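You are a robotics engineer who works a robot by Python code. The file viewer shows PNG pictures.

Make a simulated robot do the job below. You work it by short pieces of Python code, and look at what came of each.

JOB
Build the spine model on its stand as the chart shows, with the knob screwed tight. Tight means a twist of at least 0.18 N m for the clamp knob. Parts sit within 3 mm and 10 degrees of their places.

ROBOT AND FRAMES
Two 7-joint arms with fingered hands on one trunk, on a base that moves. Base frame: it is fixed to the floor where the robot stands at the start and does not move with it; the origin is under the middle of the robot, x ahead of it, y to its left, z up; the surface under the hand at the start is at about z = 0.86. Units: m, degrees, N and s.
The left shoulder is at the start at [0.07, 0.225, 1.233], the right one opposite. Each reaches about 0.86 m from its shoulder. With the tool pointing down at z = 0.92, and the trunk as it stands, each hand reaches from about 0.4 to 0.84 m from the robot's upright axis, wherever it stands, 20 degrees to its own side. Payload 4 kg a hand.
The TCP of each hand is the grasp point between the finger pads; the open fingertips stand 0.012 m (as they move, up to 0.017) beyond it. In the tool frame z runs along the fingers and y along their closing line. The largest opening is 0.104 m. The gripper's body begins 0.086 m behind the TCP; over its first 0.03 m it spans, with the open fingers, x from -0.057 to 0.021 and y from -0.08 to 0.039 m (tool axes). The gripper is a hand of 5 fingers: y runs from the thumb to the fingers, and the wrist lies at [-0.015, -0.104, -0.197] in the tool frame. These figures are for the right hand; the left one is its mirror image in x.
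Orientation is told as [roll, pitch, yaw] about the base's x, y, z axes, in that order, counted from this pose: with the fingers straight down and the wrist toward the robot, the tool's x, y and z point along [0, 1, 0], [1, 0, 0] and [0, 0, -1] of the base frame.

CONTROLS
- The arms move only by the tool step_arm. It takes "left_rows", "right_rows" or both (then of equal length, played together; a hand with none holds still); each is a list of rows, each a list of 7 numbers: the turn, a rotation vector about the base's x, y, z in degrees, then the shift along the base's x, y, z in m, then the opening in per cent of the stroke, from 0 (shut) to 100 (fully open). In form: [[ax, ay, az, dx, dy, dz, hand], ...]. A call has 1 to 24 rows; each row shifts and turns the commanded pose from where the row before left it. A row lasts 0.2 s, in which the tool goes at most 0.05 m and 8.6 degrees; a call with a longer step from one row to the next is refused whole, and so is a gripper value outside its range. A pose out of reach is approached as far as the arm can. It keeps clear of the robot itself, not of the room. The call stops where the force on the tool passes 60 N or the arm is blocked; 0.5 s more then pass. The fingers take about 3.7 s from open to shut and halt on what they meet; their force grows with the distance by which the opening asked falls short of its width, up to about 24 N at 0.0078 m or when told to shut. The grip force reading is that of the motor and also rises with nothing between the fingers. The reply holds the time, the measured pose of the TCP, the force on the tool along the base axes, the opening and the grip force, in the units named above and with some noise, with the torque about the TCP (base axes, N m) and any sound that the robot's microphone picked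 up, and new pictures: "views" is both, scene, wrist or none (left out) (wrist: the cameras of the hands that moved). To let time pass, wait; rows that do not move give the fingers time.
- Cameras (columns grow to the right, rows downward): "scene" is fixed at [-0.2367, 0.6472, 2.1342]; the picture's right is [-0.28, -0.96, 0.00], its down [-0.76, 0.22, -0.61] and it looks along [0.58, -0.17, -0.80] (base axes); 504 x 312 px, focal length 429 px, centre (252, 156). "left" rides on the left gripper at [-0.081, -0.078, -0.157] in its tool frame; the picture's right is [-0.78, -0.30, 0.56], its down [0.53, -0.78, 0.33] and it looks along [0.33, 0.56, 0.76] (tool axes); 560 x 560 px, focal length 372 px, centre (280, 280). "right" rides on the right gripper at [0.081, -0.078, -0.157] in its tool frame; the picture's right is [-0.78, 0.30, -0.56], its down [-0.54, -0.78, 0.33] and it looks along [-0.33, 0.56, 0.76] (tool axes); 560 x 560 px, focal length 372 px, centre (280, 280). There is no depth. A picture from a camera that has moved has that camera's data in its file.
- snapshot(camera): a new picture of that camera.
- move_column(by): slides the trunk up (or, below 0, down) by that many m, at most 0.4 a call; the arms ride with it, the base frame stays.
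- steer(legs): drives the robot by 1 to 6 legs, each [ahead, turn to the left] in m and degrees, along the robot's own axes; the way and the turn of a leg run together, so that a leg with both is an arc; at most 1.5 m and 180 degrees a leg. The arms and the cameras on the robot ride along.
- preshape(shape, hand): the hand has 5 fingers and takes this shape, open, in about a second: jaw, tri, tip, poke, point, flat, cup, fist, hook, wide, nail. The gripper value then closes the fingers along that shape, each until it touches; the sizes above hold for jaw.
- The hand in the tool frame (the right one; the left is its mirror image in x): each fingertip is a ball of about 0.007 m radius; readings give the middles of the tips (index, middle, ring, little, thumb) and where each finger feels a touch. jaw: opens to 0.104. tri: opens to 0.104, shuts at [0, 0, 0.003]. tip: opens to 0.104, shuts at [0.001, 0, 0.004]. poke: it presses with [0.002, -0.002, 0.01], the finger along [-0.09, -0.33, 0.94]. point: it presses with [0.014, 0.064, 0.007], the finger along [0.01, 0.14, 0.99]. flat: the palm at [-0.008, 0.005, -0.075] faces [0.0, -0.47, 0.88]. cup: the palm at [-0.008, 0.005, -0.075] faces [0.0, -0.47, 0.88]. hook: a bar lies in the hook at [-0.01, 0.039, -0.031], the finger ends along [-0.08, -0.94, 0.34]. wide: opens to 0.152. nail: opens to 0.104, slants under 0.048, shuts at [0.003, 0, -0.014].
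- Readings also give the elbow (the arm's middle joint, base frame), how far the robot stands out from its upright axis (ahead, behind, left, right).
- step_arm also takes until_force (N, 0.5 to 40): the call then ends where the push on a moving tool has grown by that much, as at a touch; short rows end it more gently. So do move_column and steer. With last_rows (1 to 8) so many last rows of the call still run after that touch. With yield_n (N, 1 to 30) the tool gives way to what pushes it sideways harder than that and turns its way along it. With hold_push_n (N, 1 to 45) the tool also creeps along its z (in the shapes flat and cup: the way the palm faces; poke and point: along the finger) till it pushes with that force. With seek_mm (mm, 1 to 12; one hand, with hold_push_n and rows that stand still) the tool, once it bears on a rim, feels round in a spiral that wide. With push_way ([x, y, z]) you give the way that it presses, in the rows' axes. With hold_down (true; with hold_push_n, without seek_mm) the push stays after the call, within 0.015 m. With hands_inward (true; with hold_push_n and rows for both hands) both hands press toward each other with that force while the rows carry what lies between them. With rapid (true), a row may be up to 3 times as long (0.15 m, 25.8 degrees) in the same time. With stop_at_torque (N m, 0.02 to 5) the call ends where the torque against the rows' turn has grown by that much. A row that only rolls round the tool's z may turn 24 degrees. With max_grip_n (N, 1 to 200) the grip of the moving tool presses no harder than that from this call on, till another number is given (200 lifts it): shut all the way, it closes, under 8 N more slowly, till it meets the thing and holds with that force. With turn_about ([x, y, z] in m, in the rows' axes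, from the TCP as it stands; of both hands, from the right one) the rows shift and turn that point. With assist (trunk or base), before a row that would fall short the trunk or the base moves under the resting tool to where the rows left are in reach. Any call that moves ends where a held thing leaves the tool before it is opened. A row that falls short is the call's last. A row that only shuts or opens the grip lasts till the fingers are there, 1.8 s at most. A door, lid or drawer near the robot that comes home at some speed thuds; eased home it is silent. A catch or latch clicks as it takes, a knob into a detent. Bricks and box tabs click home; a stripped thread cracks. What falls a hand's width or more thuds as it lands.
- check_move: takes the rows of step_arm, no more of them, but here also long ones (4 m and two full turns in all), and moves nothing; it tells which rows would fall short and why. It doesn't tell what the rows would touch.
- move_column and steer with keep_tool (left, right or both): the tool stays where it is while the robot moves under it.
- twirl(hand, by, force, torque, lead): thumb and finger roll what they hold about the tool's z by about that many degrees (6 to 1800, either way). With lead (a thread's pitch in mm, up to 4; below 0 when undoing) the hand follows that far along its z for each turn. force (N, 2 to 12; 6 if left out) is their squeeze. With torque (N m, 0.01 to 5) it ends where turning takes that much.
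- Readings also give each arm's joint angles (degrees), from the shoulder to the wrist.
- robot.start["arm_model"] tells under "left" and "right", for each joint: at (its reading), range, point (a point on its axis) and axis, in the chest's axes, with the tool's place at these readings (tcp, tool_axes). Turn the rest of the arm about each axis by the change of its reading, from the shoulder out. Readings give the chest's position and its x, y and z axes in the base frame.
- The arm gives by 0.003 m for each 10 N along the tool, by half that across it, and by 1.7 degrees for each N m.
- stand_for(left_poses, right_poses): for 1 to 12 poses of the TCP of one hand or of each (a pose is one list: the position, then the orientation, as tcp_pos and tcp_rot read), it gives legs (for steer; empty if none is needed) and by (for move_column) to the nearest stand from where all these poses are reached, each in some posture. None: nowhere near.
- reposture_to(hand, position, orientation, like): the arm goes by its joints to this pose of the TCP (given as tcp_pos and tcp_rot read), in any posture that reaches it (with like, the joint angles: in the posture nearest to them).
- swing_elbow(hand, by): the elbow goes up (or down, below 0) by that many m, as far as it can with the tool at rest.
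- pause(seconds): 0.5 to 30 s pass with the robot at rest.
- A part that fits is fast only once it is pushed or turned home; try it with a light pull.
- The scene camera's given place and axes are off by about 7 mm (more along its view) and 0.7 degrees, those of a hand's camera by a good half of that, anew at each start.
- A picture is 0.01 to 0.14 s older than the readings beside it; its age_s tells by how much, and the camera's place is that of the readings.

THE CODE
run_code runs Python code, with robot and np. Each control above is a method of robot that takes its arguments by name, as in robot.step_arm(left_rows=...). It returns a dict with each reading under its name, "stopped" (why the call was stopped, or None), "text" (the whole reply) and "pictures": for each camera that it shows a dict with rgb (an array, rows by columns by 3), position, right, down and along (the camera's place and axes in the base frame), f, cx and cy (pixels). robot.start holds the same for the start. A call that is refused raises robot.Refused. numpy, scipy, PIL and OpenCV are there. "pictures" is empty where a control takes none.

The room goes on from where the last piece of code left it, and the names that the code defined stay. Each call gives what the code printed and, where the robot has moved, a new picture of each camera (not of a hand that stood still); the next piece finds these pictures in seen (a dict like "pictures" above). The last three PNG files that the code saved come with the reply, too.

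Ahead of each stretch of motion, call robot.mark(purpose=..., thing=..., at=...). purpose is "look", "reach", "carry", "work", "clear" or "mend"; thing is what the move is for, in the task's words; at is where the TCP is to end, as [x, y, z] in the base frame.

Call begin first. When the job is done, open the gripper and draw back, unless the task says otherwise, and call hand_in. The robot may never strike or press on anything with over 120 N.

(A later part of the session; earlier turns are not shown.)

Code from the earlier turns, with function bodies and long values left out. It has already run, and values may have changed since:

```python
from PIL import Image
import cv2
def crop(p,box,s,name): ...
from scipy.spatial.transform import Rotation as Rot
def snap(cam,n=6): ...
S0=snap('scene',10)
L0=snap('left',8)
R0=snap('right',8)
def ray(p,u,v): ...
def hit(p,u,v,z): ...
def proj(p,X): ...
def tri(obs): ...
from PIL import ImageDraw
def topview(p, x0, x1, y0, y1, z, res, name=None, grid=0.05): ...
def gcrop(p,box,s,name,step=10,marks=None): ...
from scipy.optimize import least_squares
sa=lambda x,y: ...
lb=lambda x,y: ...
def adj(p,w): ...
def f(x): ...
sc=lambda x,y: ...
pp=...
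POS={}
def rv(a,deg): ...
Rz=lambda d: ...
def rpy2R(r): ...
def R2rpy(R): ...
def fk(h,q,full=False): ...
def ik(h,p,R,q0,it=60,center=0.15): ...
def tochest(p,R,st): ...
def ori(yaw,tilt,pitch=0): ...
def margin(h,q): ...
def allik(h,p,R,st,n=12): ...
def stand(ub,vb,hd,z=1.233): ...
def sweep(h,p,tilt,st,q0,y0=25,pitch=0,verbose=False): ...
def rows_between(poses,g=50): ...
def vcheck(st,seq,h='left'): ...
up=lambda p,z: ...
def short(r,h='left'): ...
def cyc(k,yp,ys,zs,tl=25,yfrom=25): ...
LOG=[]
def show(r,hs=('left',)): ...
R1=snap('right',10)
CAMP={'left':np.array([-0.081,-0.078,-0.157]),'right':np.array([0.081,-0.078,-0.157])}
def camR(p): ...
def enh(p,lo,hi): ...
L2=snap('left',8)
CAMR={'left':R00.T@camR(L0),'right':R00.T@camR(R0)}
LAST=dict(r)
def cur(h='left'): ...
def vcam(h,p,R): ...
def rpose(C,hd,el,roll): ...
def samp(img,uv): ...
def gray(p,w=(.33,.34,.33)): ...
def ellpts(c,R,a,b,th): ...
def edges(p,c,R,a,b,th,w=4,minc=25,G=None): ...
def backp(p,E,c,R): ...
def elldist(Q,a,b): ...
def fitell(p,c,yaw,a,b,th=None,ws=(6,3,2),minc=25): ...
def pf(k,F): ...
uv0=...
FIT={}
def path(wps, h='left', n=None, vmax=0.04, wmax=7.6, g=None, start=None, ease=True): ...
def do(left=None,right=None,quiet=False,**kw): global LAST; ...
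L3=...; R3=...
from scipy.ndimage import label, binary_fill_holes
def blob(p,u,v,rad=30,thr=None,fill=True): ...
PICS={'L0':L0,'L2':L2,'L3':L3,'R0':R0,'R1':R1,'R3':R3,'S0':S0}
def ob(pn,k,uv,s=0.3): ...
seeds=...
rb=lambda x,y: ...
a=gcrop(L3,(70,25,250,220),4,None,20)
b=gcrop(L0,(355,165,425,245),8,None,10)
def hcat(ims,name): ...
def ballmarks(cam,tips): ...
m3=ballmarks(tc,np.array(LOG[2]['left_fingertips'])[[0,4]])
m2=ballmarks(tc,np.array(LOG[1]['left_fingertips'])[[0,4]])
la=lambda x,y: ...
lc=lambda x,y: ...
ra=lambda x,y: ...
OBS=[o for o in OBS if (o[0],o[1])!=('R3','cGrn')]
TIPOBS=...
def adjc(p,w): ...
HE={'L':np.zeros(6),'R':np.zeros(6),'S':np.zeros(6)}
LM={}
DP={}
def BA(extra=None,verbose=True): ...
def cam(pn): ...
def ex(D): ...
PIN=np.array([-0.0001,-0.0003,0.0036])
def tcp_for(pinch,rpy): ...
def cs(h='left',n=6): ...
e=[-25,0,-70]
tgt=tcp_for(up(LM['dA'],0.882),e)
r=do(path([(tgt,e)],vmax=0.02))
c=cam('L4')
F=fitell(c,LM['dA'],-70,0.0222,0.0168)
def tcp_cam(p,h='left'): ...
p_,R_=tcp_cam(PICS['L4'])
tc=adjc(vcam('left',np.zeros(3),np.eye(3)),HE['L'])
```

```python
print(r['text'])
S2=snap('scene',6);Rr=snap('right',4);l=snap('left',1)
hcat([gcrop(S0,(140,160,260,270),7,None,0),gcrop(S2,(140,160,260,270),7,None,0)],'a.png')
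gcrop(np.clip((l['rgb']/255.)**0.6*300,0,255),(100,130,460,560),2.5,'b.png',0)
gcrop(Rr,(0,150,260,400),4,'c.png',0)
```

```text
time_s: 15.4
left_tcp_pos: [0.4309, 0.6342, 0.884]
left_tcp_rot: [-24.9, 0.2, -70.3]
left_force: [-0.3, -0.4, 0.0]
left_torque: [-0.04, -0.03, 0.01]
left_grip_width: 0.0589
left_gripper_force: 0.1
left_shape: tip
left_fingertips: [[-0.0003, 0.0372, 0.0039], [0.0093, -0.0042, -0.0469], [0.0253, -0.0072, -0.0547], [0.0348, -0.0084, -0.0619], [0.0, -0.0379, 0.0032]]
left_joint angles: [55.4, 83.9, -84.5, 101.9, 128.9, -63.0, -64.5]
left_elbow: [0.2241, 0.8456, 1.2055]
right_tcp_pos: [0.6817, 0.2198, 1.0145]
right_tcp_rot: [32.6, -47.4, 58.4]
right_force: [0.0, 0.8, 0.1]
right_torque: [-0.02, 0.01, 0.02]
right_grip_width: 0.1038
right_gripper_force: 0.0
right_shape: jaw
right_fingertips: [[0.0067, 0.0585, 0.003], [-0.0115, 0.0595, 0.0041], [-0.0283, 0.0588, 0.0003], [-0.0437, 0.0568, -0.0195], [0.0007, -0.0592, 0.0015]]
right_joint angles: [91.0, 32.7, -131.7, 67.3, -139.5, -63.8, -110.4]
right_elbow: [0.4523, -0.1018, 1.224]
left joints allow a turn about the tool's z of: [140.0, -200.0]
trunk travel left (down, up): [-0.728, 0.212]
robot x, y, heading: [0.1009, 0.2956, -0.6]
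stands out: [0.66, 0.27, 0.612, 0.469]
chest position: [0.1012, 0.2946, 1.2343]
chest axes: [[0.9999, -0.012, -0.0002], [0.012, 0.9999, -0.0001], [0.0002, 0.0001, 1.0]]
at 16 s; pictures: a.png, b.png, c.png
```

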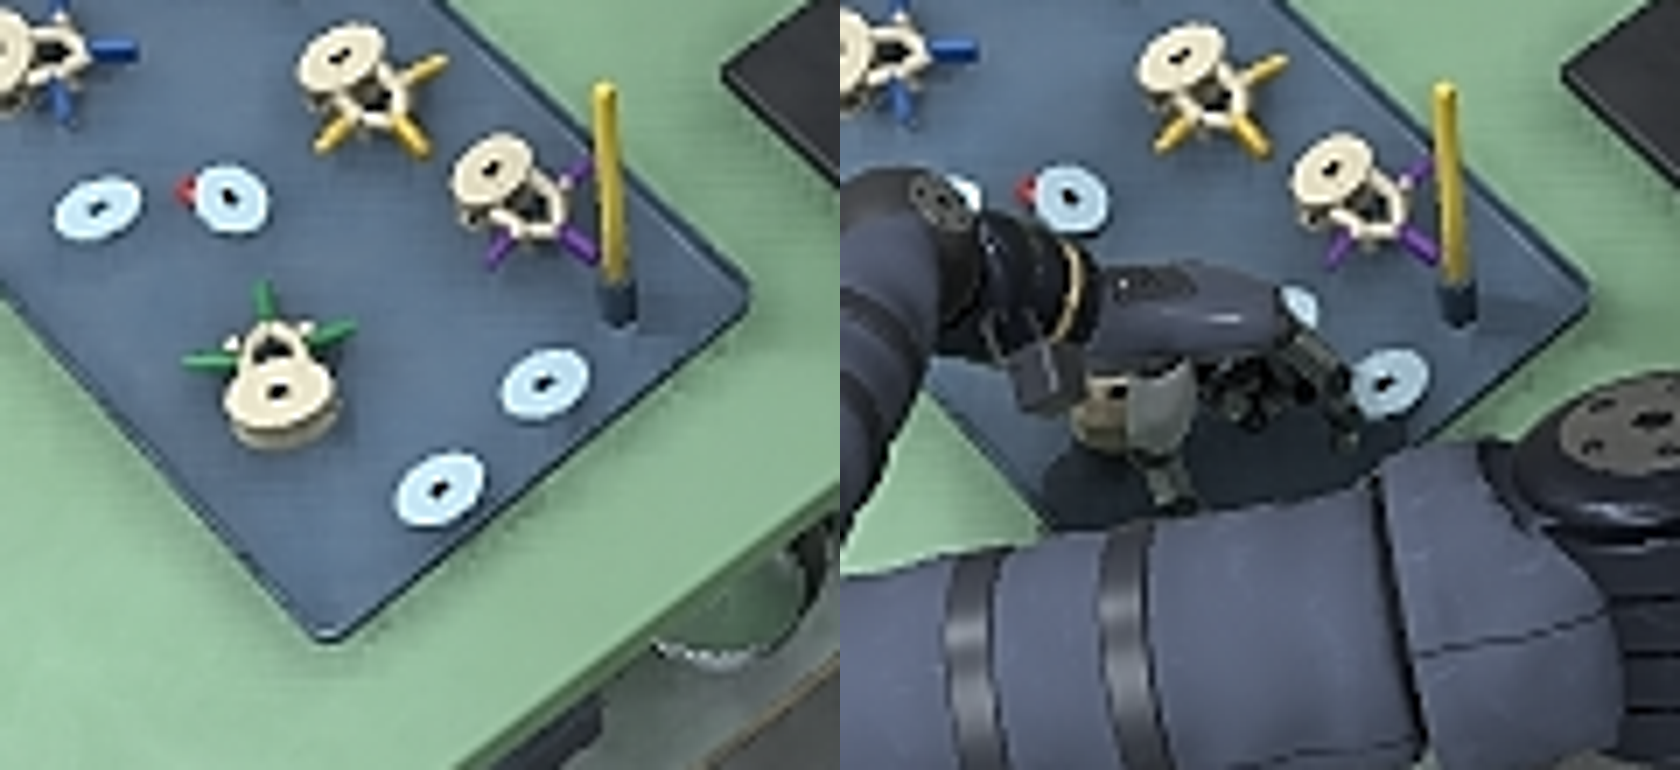

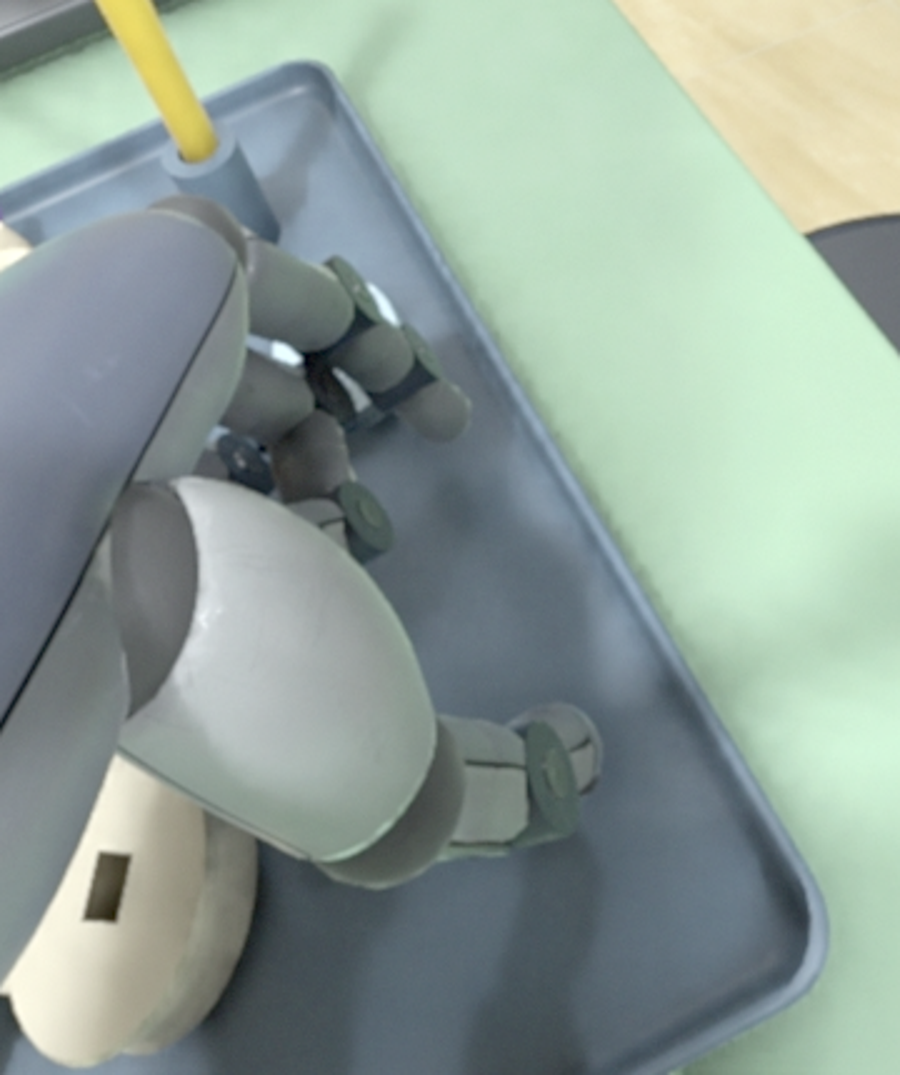

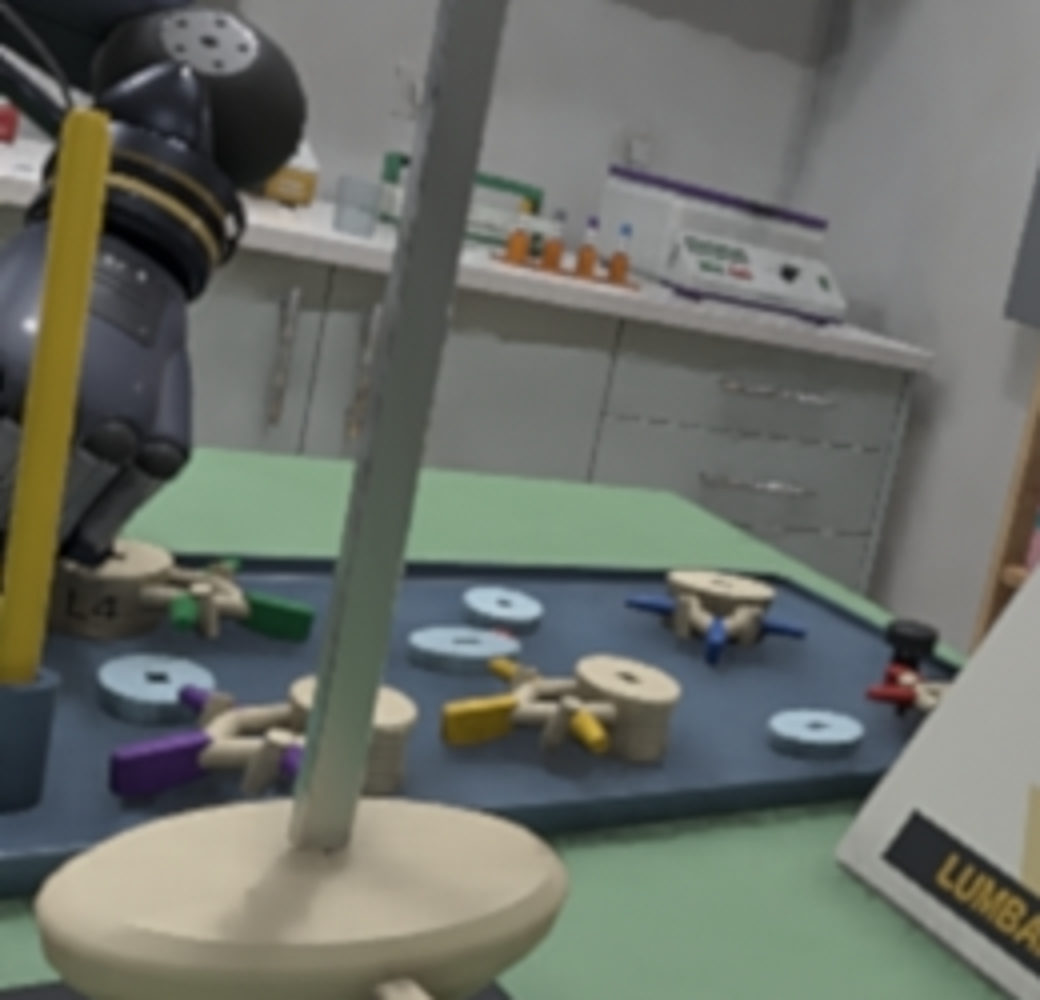

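```python
for pn,i in(('L2',1),('L3',2),('L4',3)):
    p_,R_=tcp_cam(PICS[pn]);print(p_,R2rpy(R_),LOG[i]['left_tcp_pos'],LOG[i]['left_tcp_rot'],(R_.T@(p_-LOG[i]['left_tcp_pos']))*1000)
p_,R_=tcp_cam(l);print(p_,R2rpy(R_))
for p in (R3,Rr): p_,R_=tcp_cam(p,'right');print(p_,R2rpy(R_))
RC=dict(cam('R3'));RC['rgb']=Rr['rgb']
c0=hit(RC,39.25,319.25,0.8735);print(c0)
for y in (-70,-40,20):
    F=fitell(RC,c0,y,0.021,0.018,ws=(3,2,2,2),minc=15);pf('dA',F)
Sc=dict(cam('S0'));Sc['rgb']=S2['rgb']
hcat([topview(RC,0.46,0.60,0.53,0.68,0.8735,0.0002,None,0.02),topview(Sc,0.46,0.60,0.53,0.68,0.8735,0.0002,None,0.02)],'a.png')
gcrop(RC,(0,270,250,360),6,'b.png',0,np.vstack([F['E']]+[proj(RC,LM[k]) for k in uv0]))
```

```text
[0.4014 0.689  1.1748] [ 0.0402 -0.1333 -0.739 ] [0.4016, 0.6888, 1.1738] [0.1, 0.0, -0.7] [ 0.1907 -0.1954 -1.0391]
[0.4254 0.6285 0.9464] [-25.0562  -0.2994 -69.707 ] [0.427, 0.627, 0.9463] [-25.1, -0.2, -69.7] [-0.9112 -1.9183  0.3257]
[0.4302 0.6362 0.8867] [-24.9323   0.1452 -70.2796] [0.4309, 0.6342, 0.884] [-24.9, 0.2, -70.3] [-1.0929 -2.1678 -2.4512]
[0.4302 0.6362 0.8867] [-24.9323   0.1452 -70.2796]
[0.6817 0.219  1.0144] [ 32.874  -47.6018  58.3199]
[0.6819 0.2189 1.0144] [ 32.8637 -47.5999  58.305 ]
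[0.5237 0.6164 0.8735]
dA [0.524  0.6156 0.8735] yaw -76.3 a 22.87 b 16.31 res 0.116 n 90 [ 39.39 319.48]
dA [0.524  0.6155 0.8735] yaw 13.7 a 16.30 b 22.79 res 0.118 n 90 [ 39.38 319.48]
dA [0.524  0.6156 0.8735] yaw 13.7 a 16.32 b 22.78 res 0.115 n 90 [ 39.37 319.48]
at 16 s; pictures: a.png, b.png
```

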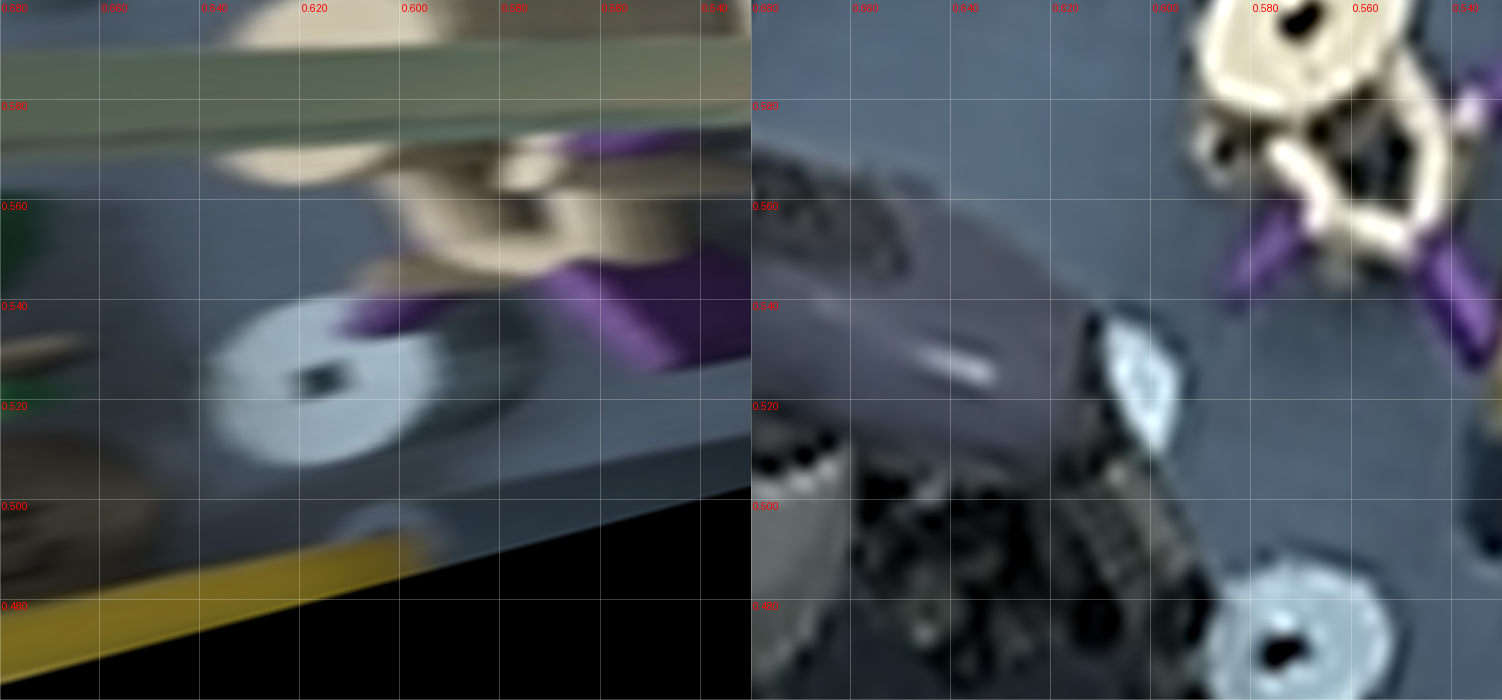

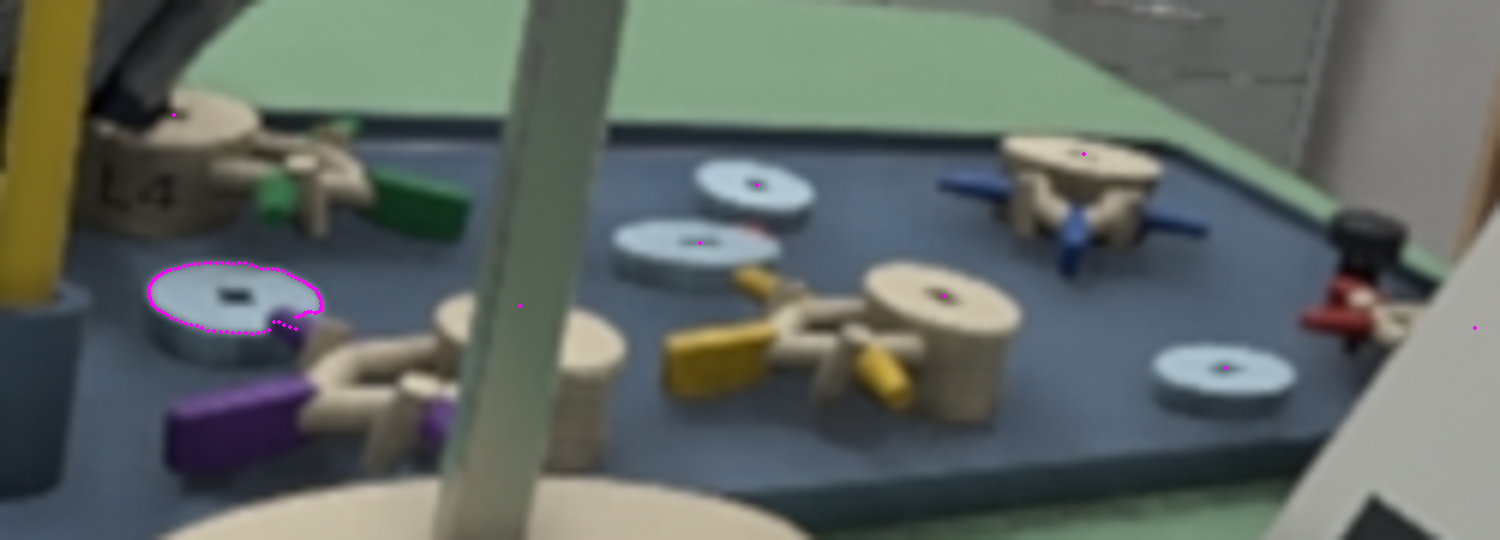

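```python
p_,R_=tcp_cam(PICS['L4'])
d=ray(RC,24,291.5)
for s in np.arange(0.58,0.66,0.01):
    X=RC['position']+d*s;print(X,R_.T@(X-p_))
for uv in((243,335),(229,287),(196,316)):
    d=ray(tc,*uv)
    print([ (tc['position']+d*(x-tc['position'][0])/d[0]).round(4) for x in(0.002,0.018)])
LM['dA2']=np.array([0.524,0.616,0.8735])
I=topview(cam('L2'),0.40,0.87,0.48,0.85,0.882,0.0004,None,0.025)
d=ImageDraw.Draw(I);P_=ellpts(LM['dA2'],Rz(-73),.0222,.0168,np.linspace(0,6.3,40));d.line([((0.85-y)/.0004,(0.87-x)/.0004) for x,y,z in P_],fill=(255,0,255));I.save('a.png')
gcrop(RC,(0,150,90,330),6,'b.png',10)
```

```text
[0.5032 0.6091 0.911 ] [ 0.0437  0.0502 -0.0473]
[0.5015 0.6185 0.9082] [ 0.0463  0.0407 -0.0453]
[0.4998 0.6279 0.9054] [ 0.0489  0.0313 -0.0434]
[0.498  0.6374 0.9025] [ 0.0515  0.0218 -0.0415]
[0.4963 0.6468 0.8997] [ 0.0542  0.0123 -0.0396]
[0.4946 0.6562 0.8969] [ 0.0568  0.0029 -0.0377]
[0.4929 0.6657 0.8941] [ 0.0594 -0.0066 -0.0358]
[0.4911 0.6751 0.8913] [ 0.062  -0.016  -0.0338]
[0.4894 0.6846 0.8885] [ 0.0646 -0.0255 -0.0319]
[array([ 0.002 ,  0.0024, -0.0361]), array([ 0.018 ,  0.0174, -0.0117])]
[array([ 0.002 ,  0.0282, -0.0366]), array([ 0.018 ,  0.0485, -0.0123])]
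[array([ 0.002 ,  0.0039, -0.0635]), array([ 0.018 ,  0.0192, -0.0445])]
at 16 s; pictures: a.png, b.png
```

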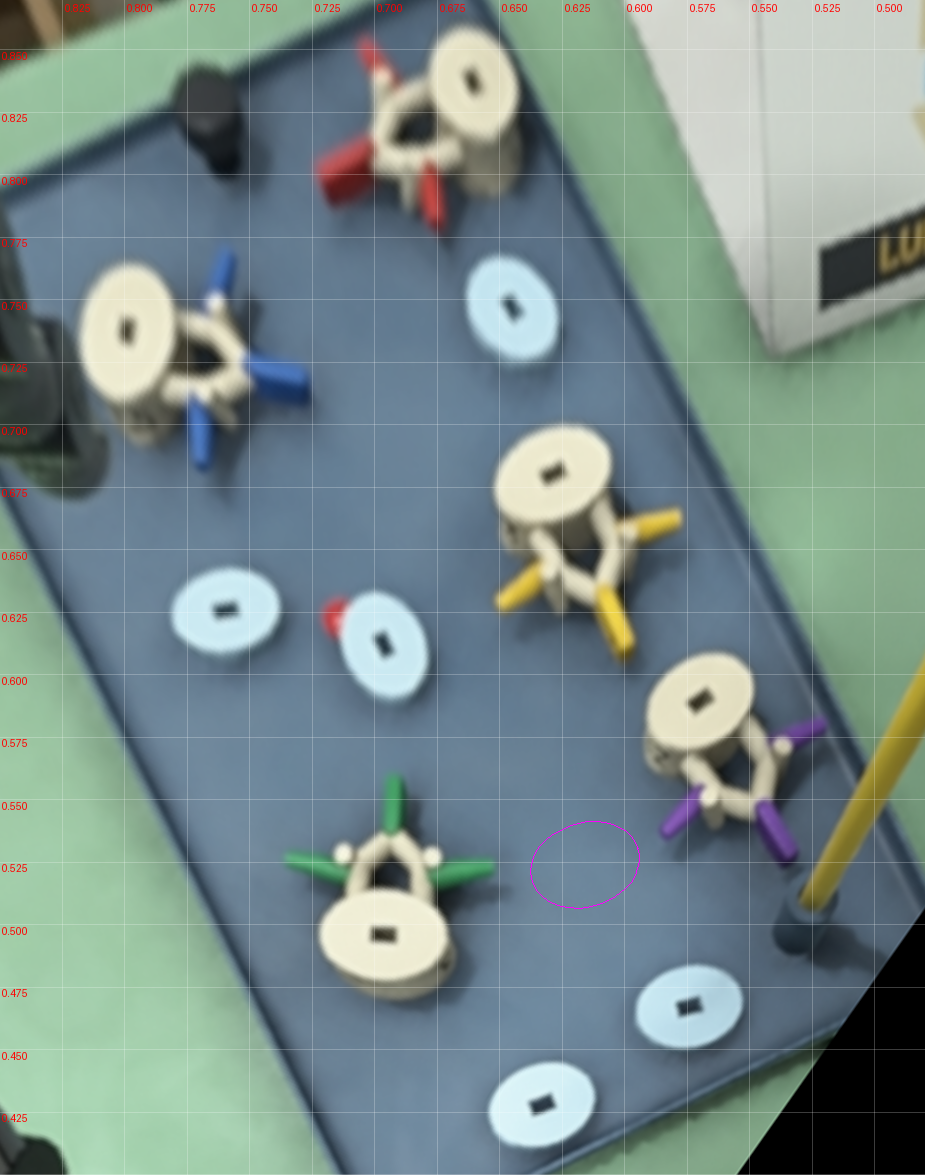

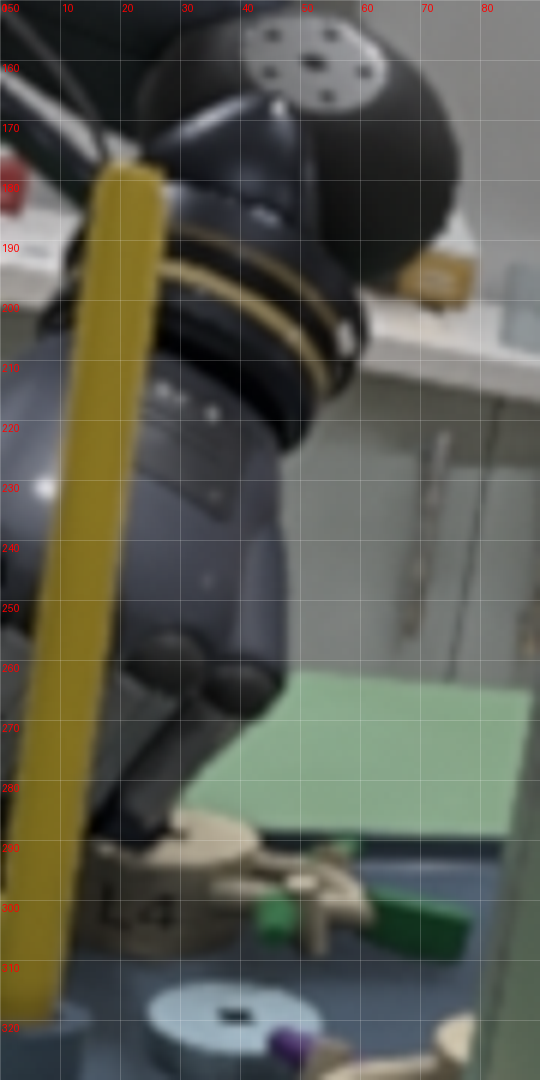

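```python
def go(wps,h='left',kw={},**pk):
    rows=path(wps,h,**pk);c=robot.check_move(**{h+'_rows':rows})
    if 'fall short' in c['text']: print(c['text']);raise RuntimeError('short')
    return do(**{h:rows},**kw)
e=[-23,0,17]
tgt=tcp_for(up(LM['dA2'],0.890),e)
robot.mark(purpose='reach',thing='first disc',at=[0.524,0.617,0.876])
r=go([([0.445,0.636,0.92],[-24,0,-58]),([0.512,0.622,0.925],[-23,0,5]),(tgt,e)],g=46,vmax=0.025)
def look(name,n=8):
    PICS[name]=snap('left',n);c=cam(name);p_,R_=tcp_cam(PICS[name]);print(name,'camTCP',p_,R2rpy(R_).round(2),'d',((p_-LAST['left_tcp_pos'])*1000).round(1));return c
c=look('L5')
def tipmarks(): return ballmarks(adjc(vcam('left',np.zeros(3),np.eye(3)),HE['L']),np.array(LAST['left_fingertips'])[[0,4]])
F=fitell(c,LM['dA2'],-73,0.0222,0.0168,minc=15);pf('dA',F);FIT['dA2','L5']=F
print(r['left_fingertips'])
gcrop(c,(220,265,380,465),5,'a.png',20,np.vstack([F['E'],tipmarks()]))
```

```text
t=19.4 stopped=None
 left p=[0.5247, 0.6175, 0.8944] r=[-23.3, 0.2, 17.0] F=[0.8, 1.1, 0.1] T=[0.0, 0.0, 0.03] w=0.0466 gf=0.0 q=[50.1, 90.5, -86.5, 127.9, 21.8, -32.3, 100.9] {"left joints allow a turn about the tool's z of": [20.0, -110.0]}
L5 camTCP [0.524  0.6174 0.8955] [-23.35   0.21  17.06] d [-0.7 -0.1  1.1]
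dA [0.5247 0.6143 0.8735] yaw -74.2 a 21.99 b 16.36 res 0.058 n 90 [305.52 364.98]
[[0.0, 0.0309, 0.0035], [0.0093, -0.0042, -0.0469], [0.0253, -0.0072, -0.0547], [0.0348, -0.0084, -0.0619], [0.0004, -0.0317, 0.0028]]
at 19 s; pictures: scene, left, a.png
```

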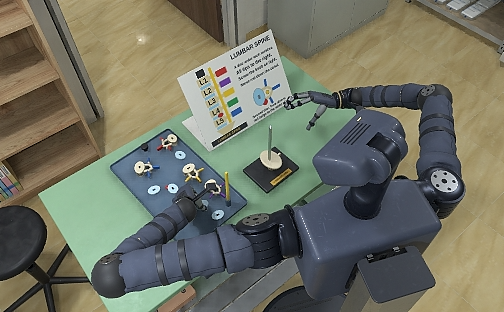

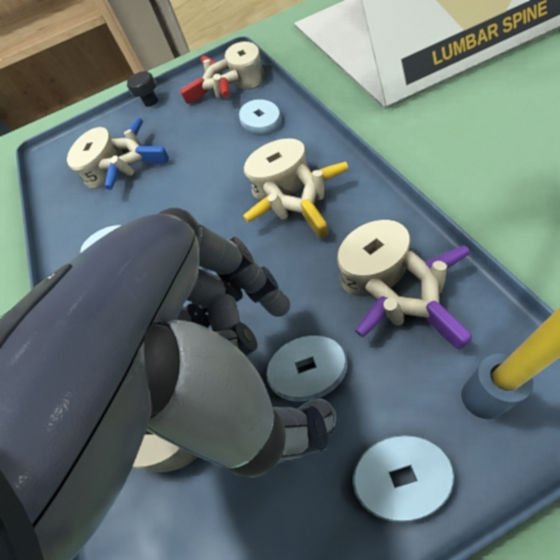

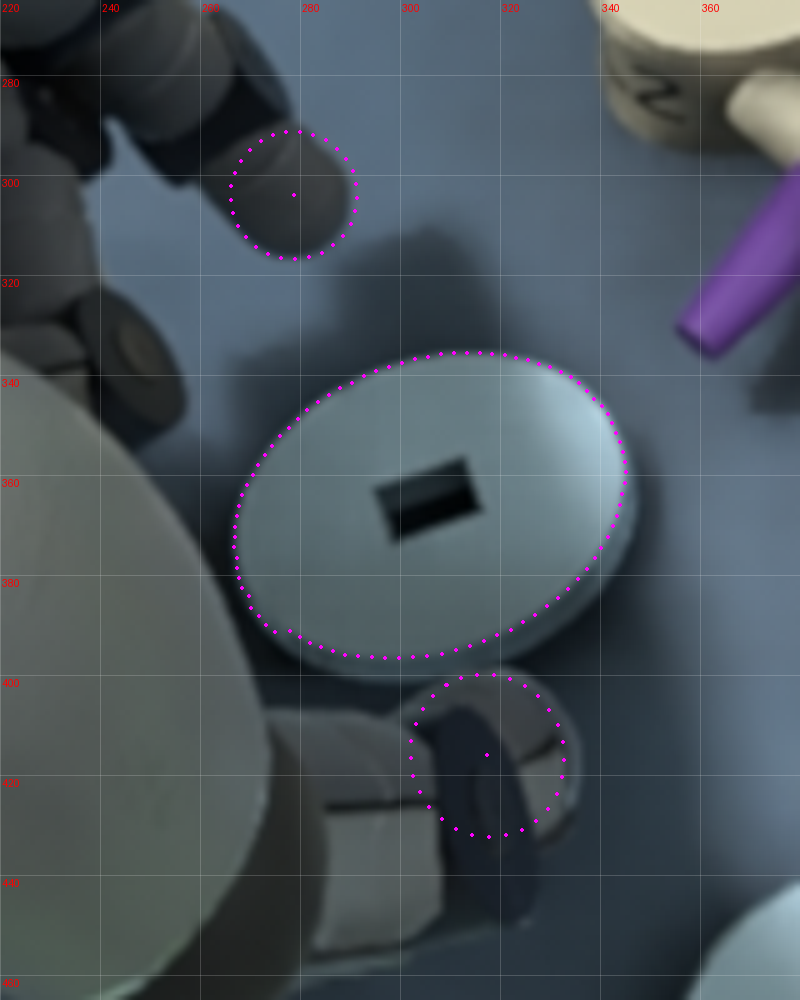

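```python
DIM={k:(FIT[k,'L2']['a']-.0002,FIT[k,'L2']['b']-.0002) for k in uv0};YAW={k:FIT[k,'L2']['yaw'] for k in uv0}
def addparts(pn,ks):
    c=cam(pn)
    for k in ks:
        X=LM[k].copy()
        if k[0]=='L' and abs(X[2]-LM['L3'][2])>0.001: X=hit(cam('L2'),*FIT[k,'L2']['uv'],LM['L3'][2])
        F=fitell(c,X,YAW[k],*DIM[k],ws=(4,3,2));pf(k,F);FIT[k,pn]=F;ob(pn,k,F['uv'],0.3)
addparts('L5',['L5','L1','dD','L3','L2','dB'])
ob('L5','dA2',FIT['dA2','L5']['uv'],0.25);ob('R3','dA2',(39.3,319.35),0.3)
def ex(D):
    z=np.array([D[k][2] for k in('nFL','nFR','nNL','nNR')]);return [(z-z.mean())/0.0001,[(D['dA2'][2]-D['dB'][2])/0.0001]]
BA(ex)
def partview(p,c,yaw,hw,res,R=None):
    R=Rz(yaw) if R is None else R;s=np.arange(-hw,hw+res/2,res);A,B=np.meshgrid(s,-s)
    uv=proj(p,np.array(c)+A[...,None]*R[:,0]+B[...,None]*R[:,1]).astype(np.float32)-0.5
    I=Image.fromarray(cv2.remap(p['rgb'],uv[...,0],uv[...,1],cv2.INTER_CUBIC));d=ImageDraw.Draw(I,'RGBA')
    g=0.001 if hw<0.013 else 0.005
    for k in range(-int(hw/g),int(hw/g)+1):
        x=(k*g+hw)/res;al=90 if k%5==0 else 30;d.line([(x,0),(x,I.height)],fill=(255,255,0,al));d.line([(0,x),(I.width,x)],fill=(255,255,0,al))
    return I
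c=cam('L5')
hcat([partview(c,hit(c,*FIT[k,'L5']['uv'],LM[k][2]),FIT[k,'L5']['yaw'],0.008,0.00003) for k in('dA2','dB','L2')],'a.png')
```

```text
L5 [0.7311 0.7963 0.8899] yaw -6.8 a 26.09 b 18.26 res 0.048 n 89 [ 87.81 146.61]
L1 [0.8304 0.6602 0.8899] yaw 21.2 a 21.69 b 16.20 res 0.103 n 90 [241.38  52.89]
dD [0.7566 0.6456 0.8735] yaw 34.0 a 22.15 b 16.53 res 0.092 n 90 [258.8  112.89]
L3 [0.6759 0.6282 0.8898] yaw -63.8 a 23.52 b 17.27 res 0.012 n 90 [274.1  157.33]
L2 [0.5862 0.5697 0.8898] yaw -55.7 a 22.40 b 16.66 res 0.049 n 90 [373.35 246.5 ]
dB [0.4698 0.5725 0.8735] yaw -75.9 a 21.94 b 16.44 res 0.041 n 90 [402.79 476.21]
cost 23.975613523253223 113
L [-5.2 -2.7  5.6 -5.7 -0.1 -1. ] [0.5 0.6 1.  1.6 1.7 1.6]
R [ 0.3 -0.7  7.5  0.7  1.   3.8] [1.2 1.  1.1 1.9 1.9 1.4]
S [-2.7  3.8  0.4 -6.5 -6.2 10.3] [5.  5.3 3.4 3.6 3.5 2.5]
L0 [-0.  -0.4 -0.3  0.6  0.3  0. ]
L2 [ 0.2  0.2 -0.1 -1.1 -0.  -0.8]
L3 [ 0.1 -0.7 -0.   0.5 -0.3 -0.3]
L5 [-0.3  0.4  0.7 -0.   0.1  1. ]
R0 [ 0.1 -0.3 -0.1  0.5  0.   0.2]
R1 [ 0.5 -0.2 -0.2 -0.3 -0.3  0.7]
R3 [-0.5  0.4  0.5 -0.1  0.4 -0.7]
S0 [-0.   0.   0.  -0.1 -0.1  0.2]
L1 [0.8276 0.6596 0.8904] [1.8 0.9 1.4]
L2 [0.5825 0.5709 0.8942] [2.7 0.7 4.1]
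L3 [0.6745 0.6284 0.8901] [0.8 0.7 1. ]
L4 [0.4934 0.6949 0.89  ] [0.6 0.6 1.1]
L5 [0.7302 0.7955 0.8898] [1.  1.  1.2]
cBlk [0.9031 0.5113 1.1055] [1.9 0.9 1.5]
cBlu [0.8418 0.4035 0.938 ] [3.1 0.9 5.1]
cGrn [0.8609 0.4112 0.9734] [1.5 0.8 1.7]
cPur [0.899  0.4268 1.0445] [1.8 0.8 1.6]
cRed [0.918  0.4346 1.0801] [2.  0.8 1.6]
cYel [0.8799 0.4192 1.0089] [1.6 0.8 1.6]
dA [0.4303 0.6331 0.8739] [0.6 0.6 1. ]
dA2 [0.5245 0.6148 0.8739] [0.6 0.6 1. ]
dB [0.4701 0.5734 0.8739] [0.5 0.6 1. ]
dC [0.6314 0.7618 0.8739] [0.8 0.8 1. ]
dD [0.7545 0.6454 0.8739] [0.9 0.8 1. ]
dR [0.6173 0.6975 0.8739] [0.7 0.7 1. ]
dotG [0.887  0.2992 0.9424] [1.4 0.9 1.6]
dotR [0.8275 0.4671 0.9563] [1.  0.8 1. ]
dotY [0.9029 0.2603 0.9424] [1.5 1.  1.6]
nFL [0.5375 0.3692 0.8804] [0.7 0.7 1.1]
nFR [0.576  0.2862 0.8804] [0.8 0.8 1.1]
nNL [0.5199 0.361  0.8804] [0.7 0.7 1.1]
nNR [0.5588 0.2785 0.8805] [0.8 0.8 1.1]
nerve [0.5024 0.5243 1.0551] [0.7 0.6 1. ]
postsh [0.5914 0.355  1.1088] [0.7 0.7 1.1]
posttop [0.5913 0.3551 1.1212] [0.7 0.7 1.1]
at 19 s; pictures: a.png
```

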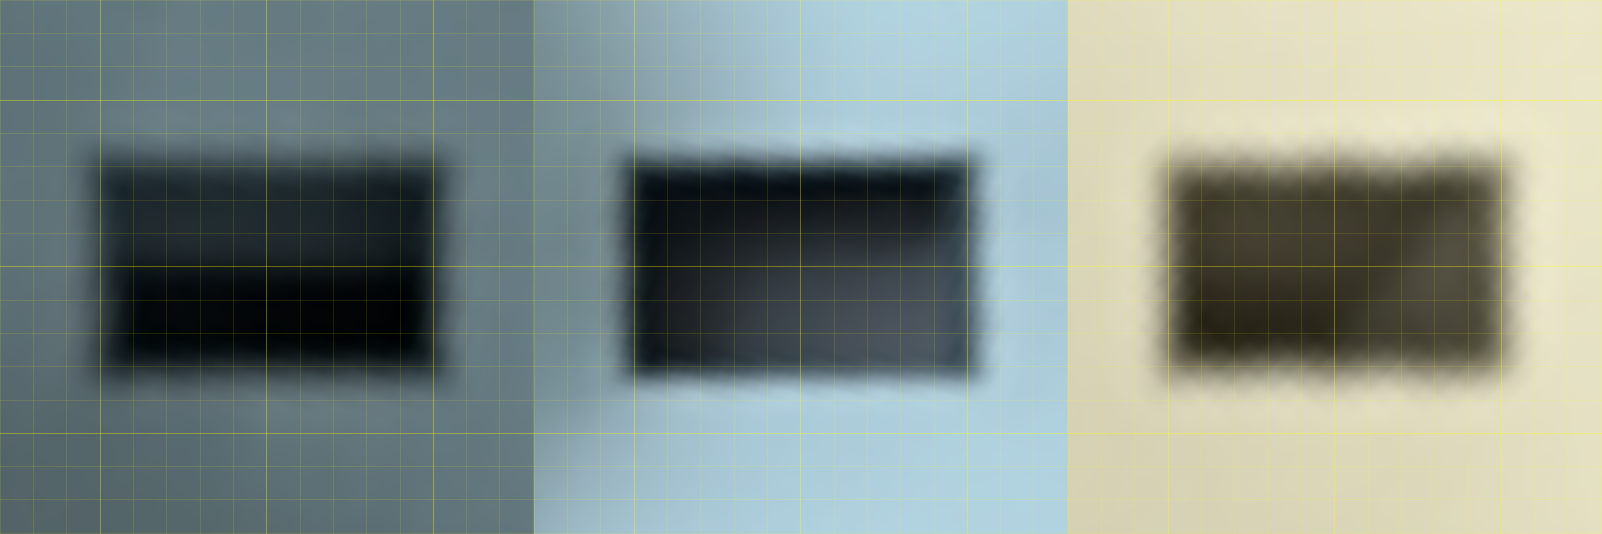

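```python
def tcp_est(pn): return tcp_cam(adjc(PICS[pn],DP.get(pn,np.zeros(6))))
PIN=np.array([0.0,-0.0004,0.003])
p_,R_=tcp_est('L5');c=cam('L5')
X=hit(c,*FIT['dA2','L5']['uv'],0.8739);e=[-23,0,15.8]
tgt=tcp_for(up(X,0.8755),e);print(p_,tgt)
rows=path([(tgt,e)],start=(p_,R2rpy(R_)),n=4,ease=False)+[[0,0,0,0,0,-0.0006,46]]*8
r=do(rows,until_force=1.5)
print(r['text'])
c=look('L6');F=fitell(c,X,-74,0.022,0.0164,minc=15);pf('dA',F)
gcrop(c,(220,265,380,465),5,'a.png',20,np.vstack([F['E'],tipmarks()]))
```

```text
[0.5241 0.6179 0.8947] [0.5246 0.616  0.8783]
t=21.7 stopped=stopped in row 9 (left hand): the force on the tool changed by as much as was asked; the commanded pose now lies on the row's line, as far along as the tool got
 left p=[0.5244, 0.6155, 0.8762] r=[-22.8, 0.0, 15.8] F=[1.1, -0.7, 0.8] T=[-0.03, 0.05, 0.03] w=0.0475 gf=0.0 q=[48.5, 88.4, -87.4, 125.8, 17.4, -31.3, 103.1] {'left_touch': [None, None, None, None, [0.0043, -0.0351, 0.0112]], "left joints allow a turn about the tool's z of": [20.0, -120.0], 'stopped in row 9 (left hand)': "the force on the tool changed by as much as was asked; the commanded pose now lies on the row's line, as far along as the tool got"}
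time_s: 21.7
left_tcp_pos: [0.5244, 0.6155, 0.8762]
left_tcp_rot: [-22.8, 0.0, 15.8]
left_force: [1.1, -0.7, 0.8]
left_torque: [-0.03, 0.05, 0.03]
left_grip_width: 0.0475
left_gripper_force: 0.0
left_shape: tip
left_fingertips: [[0.0, 0.0309, 0.0035], [0.0093, -0.0042, -0.0469], [0.0253, -0.0072, -0.0547], [0.0348, -0.0084, -0.0619], [0.0004, -0.0317, 0.0028]]
left_touch: [-, -, -, -, [0.0043, -0.0351, 0.0112]]
left_joint angles: [48.5, 88.4, -87.4, 125.8, 17.4, -31.3, 103.1]
left_elbow: [0.1992, 0.848, 1.2169]
right_tcp_pos: [0.6814, 0.2198, 1.0145]
right_tcp_rot: [32.6, -47.4, 58.4]
right_force: [-0.6, 0.7, -0.3]
right_torque: [-0.01, 0.0, -0.01]
right_grip_width: 0.1038
right_gripper_force: 0.0
right_shape: jaw
right_fingertips: [[0.0067, 0.0585, 0.003], [-0.0115, 0.0595, 0.0041], [-0.0283, 0.0588, 0.0003], [-0.0437, 0.0568, -0.0195], [0.0007, -0.0592, 0.0015]]
right_joint angles: [91.0, 32.7, -131.7, 67.3, -139.5, -63.8, -110.4]
right_elbow: [0.4523, -0.1018, 1.224]
left joints allow a turn about the tool's z of: [20.0, -120.0]
trunk travel left (down, up): [-0.728, 0.212]
robot x, y, heading: [0.1009, 0.2956, -0.6]
stands out: [0.659, 0.27, 0.622, 0.469]
chest position: [0.1012, 0.2955, 1.2332]
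chest axes: [[0.9999, -0.0121, -0.0001], [0.0121, 0.9999, 0.0], [0.0001, 0.0, 1.0]]
stopped in row 9 (left hand): the force on the tool changed by as much as was asked; the commanded pose now lies on the row's line, as far along as the tool got
L6 camTCP [0.5256 0.6158 0.8775] [-22.88  -0.07  15.95] d [1.2 0.3 1.3]
dA [0.5256 0.6148 0.8739] yaw -74.7 a 21.82 b 16.34 res 0.050 n 82 [296.4  355.29]
at 22 s; pictures: scene, left, a.png
```

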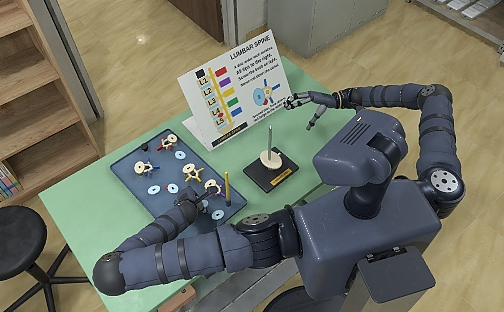

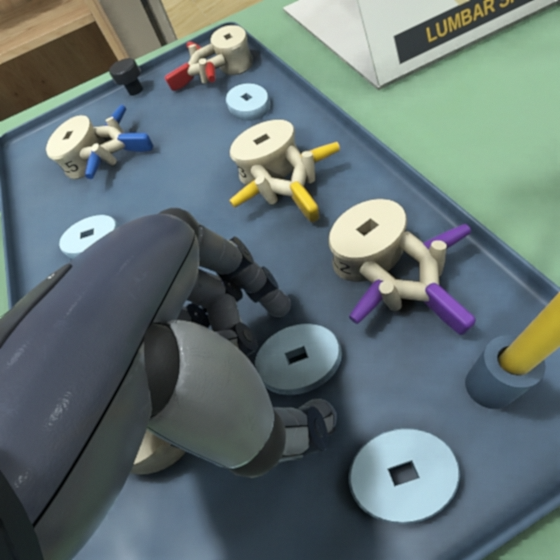

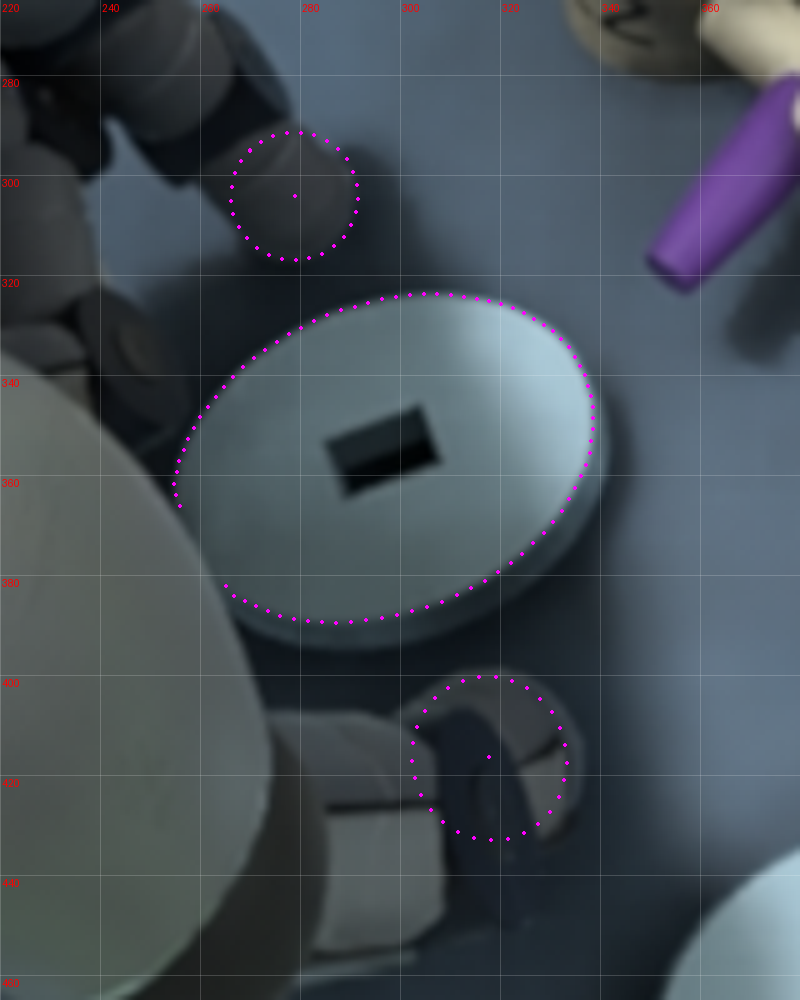

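```python
r=do([[0,0,0,0,0,0,0]]*2,max_grip_n=8)
print(r['left_fingertips'])
c=look('L7');F=fitell(c,X,-74,0.022,0.0164,minc=15);pf('dA',F);FIT['dA2','L7']=F
gcrop(c,(220,265,380,465),5,'a.png',20,np.vstack([F['E'],tipmarks()]))
p_,R_=cur()
for t in r['left_touch']:
    if t: print(R_@np.array(t).T)
```

```text
t=23.6 stopped=None
 left p=[0.5241, 0.6151, 0.8766] r=[-22.8, 0.0, 15.8] F=[0.0, 0.8, -0.3] T=[-0.02, 0.0, -0.02] w=0.0278 gf=8.1 q=[48.5, 88.4, -87.4, 125.9, 17.4, -31.4, 103.2] {'left_mean force': [-0.08, -0.02, 0.6], 'left_touch': [[0.0011, 0.0164, 0.0037], None, None, None, [0.0006, -0.0188, 0.0041]], 'right_mean force': [-0.18, -0.09, 0.02], "left joints allow a turn about the tool's z of": [20.0, -120.0]}
[[0.0001, 0.0205, 0.0033], [0.0091, -0.0031, -0.0536], [0.0247, -0.007, -0.0623], [0.0363, -0.0073, -0.067], [0.0, -0.0235, 0.0031]]
L7 camTCP [0.5252 0.6153 0.8778] [-22.88  -0.09  15.94] d [1.1 0.2 1.2]
dA [0.5245 0.6154 0.8739] yaw -74.8 a 21.91 b 16.37 res 0.051 n 64 [294.58 357.25]
[ 0.0159  0.0041 -0.0038]
[-0.0178 -0.0061 -0.004 ]
at 24 s; pictures: scene, left, a.png
```

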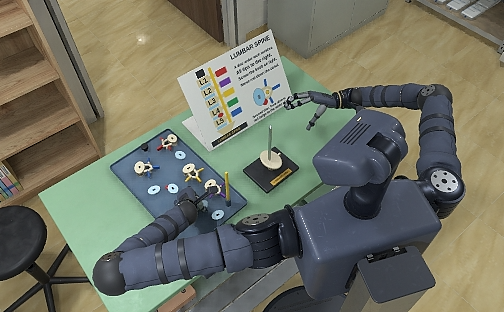

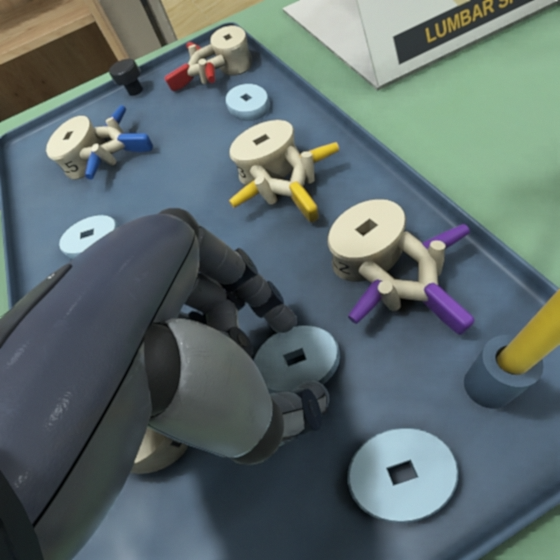

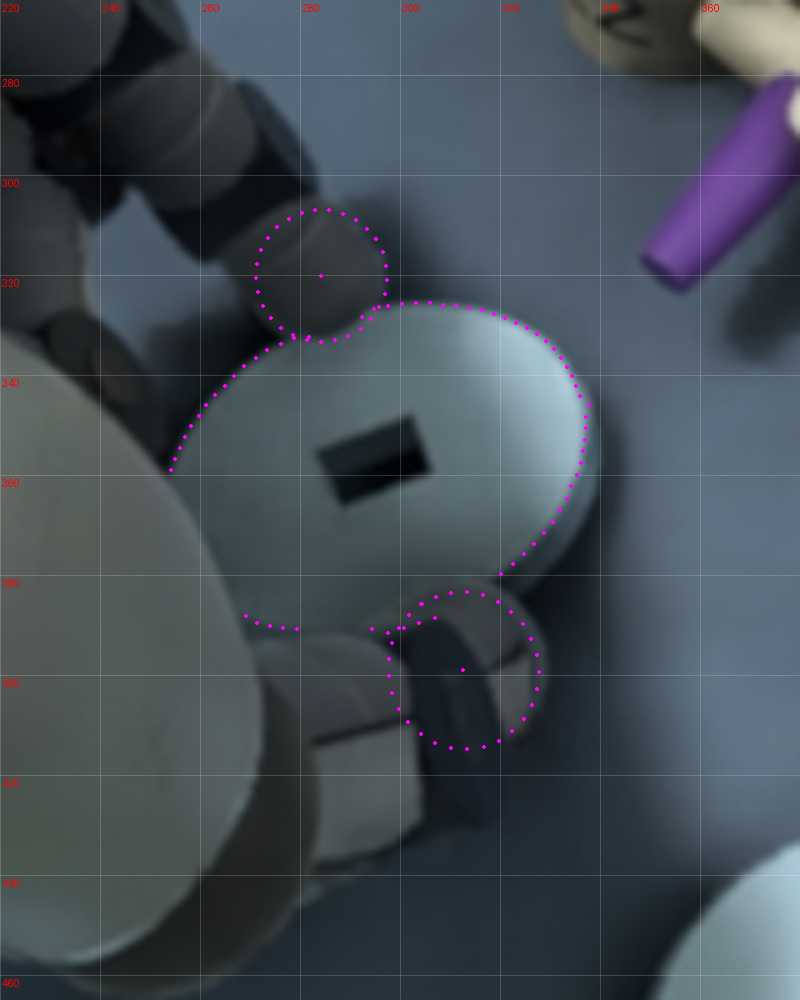

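```python
def held_from(pn,F):
    p_,R_=tcp_est(pn);return dict(c=R_.T@(F['c']-p_),R=R_.T@Rz(F['yaw']))
H=held_from('L7',FIT['dA2','L7']);print(H)
def pose_for(H,X,yaw):
    R=Rz(yaw)@H['R'].T;return np.array(X)-R@H['c'],R2rpy(R)
PT=np.array([0.5913,0.355,1.1212]);PY=25.0
pt,e=pose_for(H,PT+[0.022,0.032,0.02],PY-180);print(pt,e)
p0,_=cur()
robot.mark(purpose='carry',thing='first disc',at=[0.591,0.355,0.955])
r=go([(p0+[0.001,0,0.035],[-23,0,15]),([0.585,0.575,1.075],[-23,0,-15]),([0.618,0.46,1.148],[-23,0,-50]),(pt,e)],vmax=0.033,wmax=6.5)
c=look('L8');Rr=snap('right',8);PICS['R4']=Rr
gcrop(c,(200,200,460,560),3,'a.png',20);gcrop(Rr,(70,50,220,170),7,'b.png',10)
```

```text
{'c': array([ 0.0018, -0.0007,  0.0035]), 'R': array([[-0.9213, -0.0119, -0.3887],
       [-0.0136,  0.9999,  0.0016],
       [ 0.3887,  0.0068, -0.9213]])}
[0.6133 0.3862 1.1451] [-22.8757  -0.0925 -64.2213]
t=27.5 stopped=None
 left p=[0.6143, 0.3853, 1.1449] r=[-22.9, -0.3, -64.1] F=[-0.3, -0.3, -0.1] T=[0.03, -0.02, 0.0] w=0.0273 gf=7.6 q=[81.4, 40.1, -61.4, 89.4, 111.4, -80.6, -6.0] {'left_touch': [[0.0005, 0.0165, 0.0043], None, None, None, [0.0012, -0.0176, 0.0049]], "left joints allow a turn about the tool's z of": [70.0, -170.0]}
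L8 camTCP [0.6131 0.3856 1.1461] [-22.99  -0.31 -64.08] d [-1.2  0.3  1.2]
at 28 s; pictures: scene, left, a.png, b.png
```

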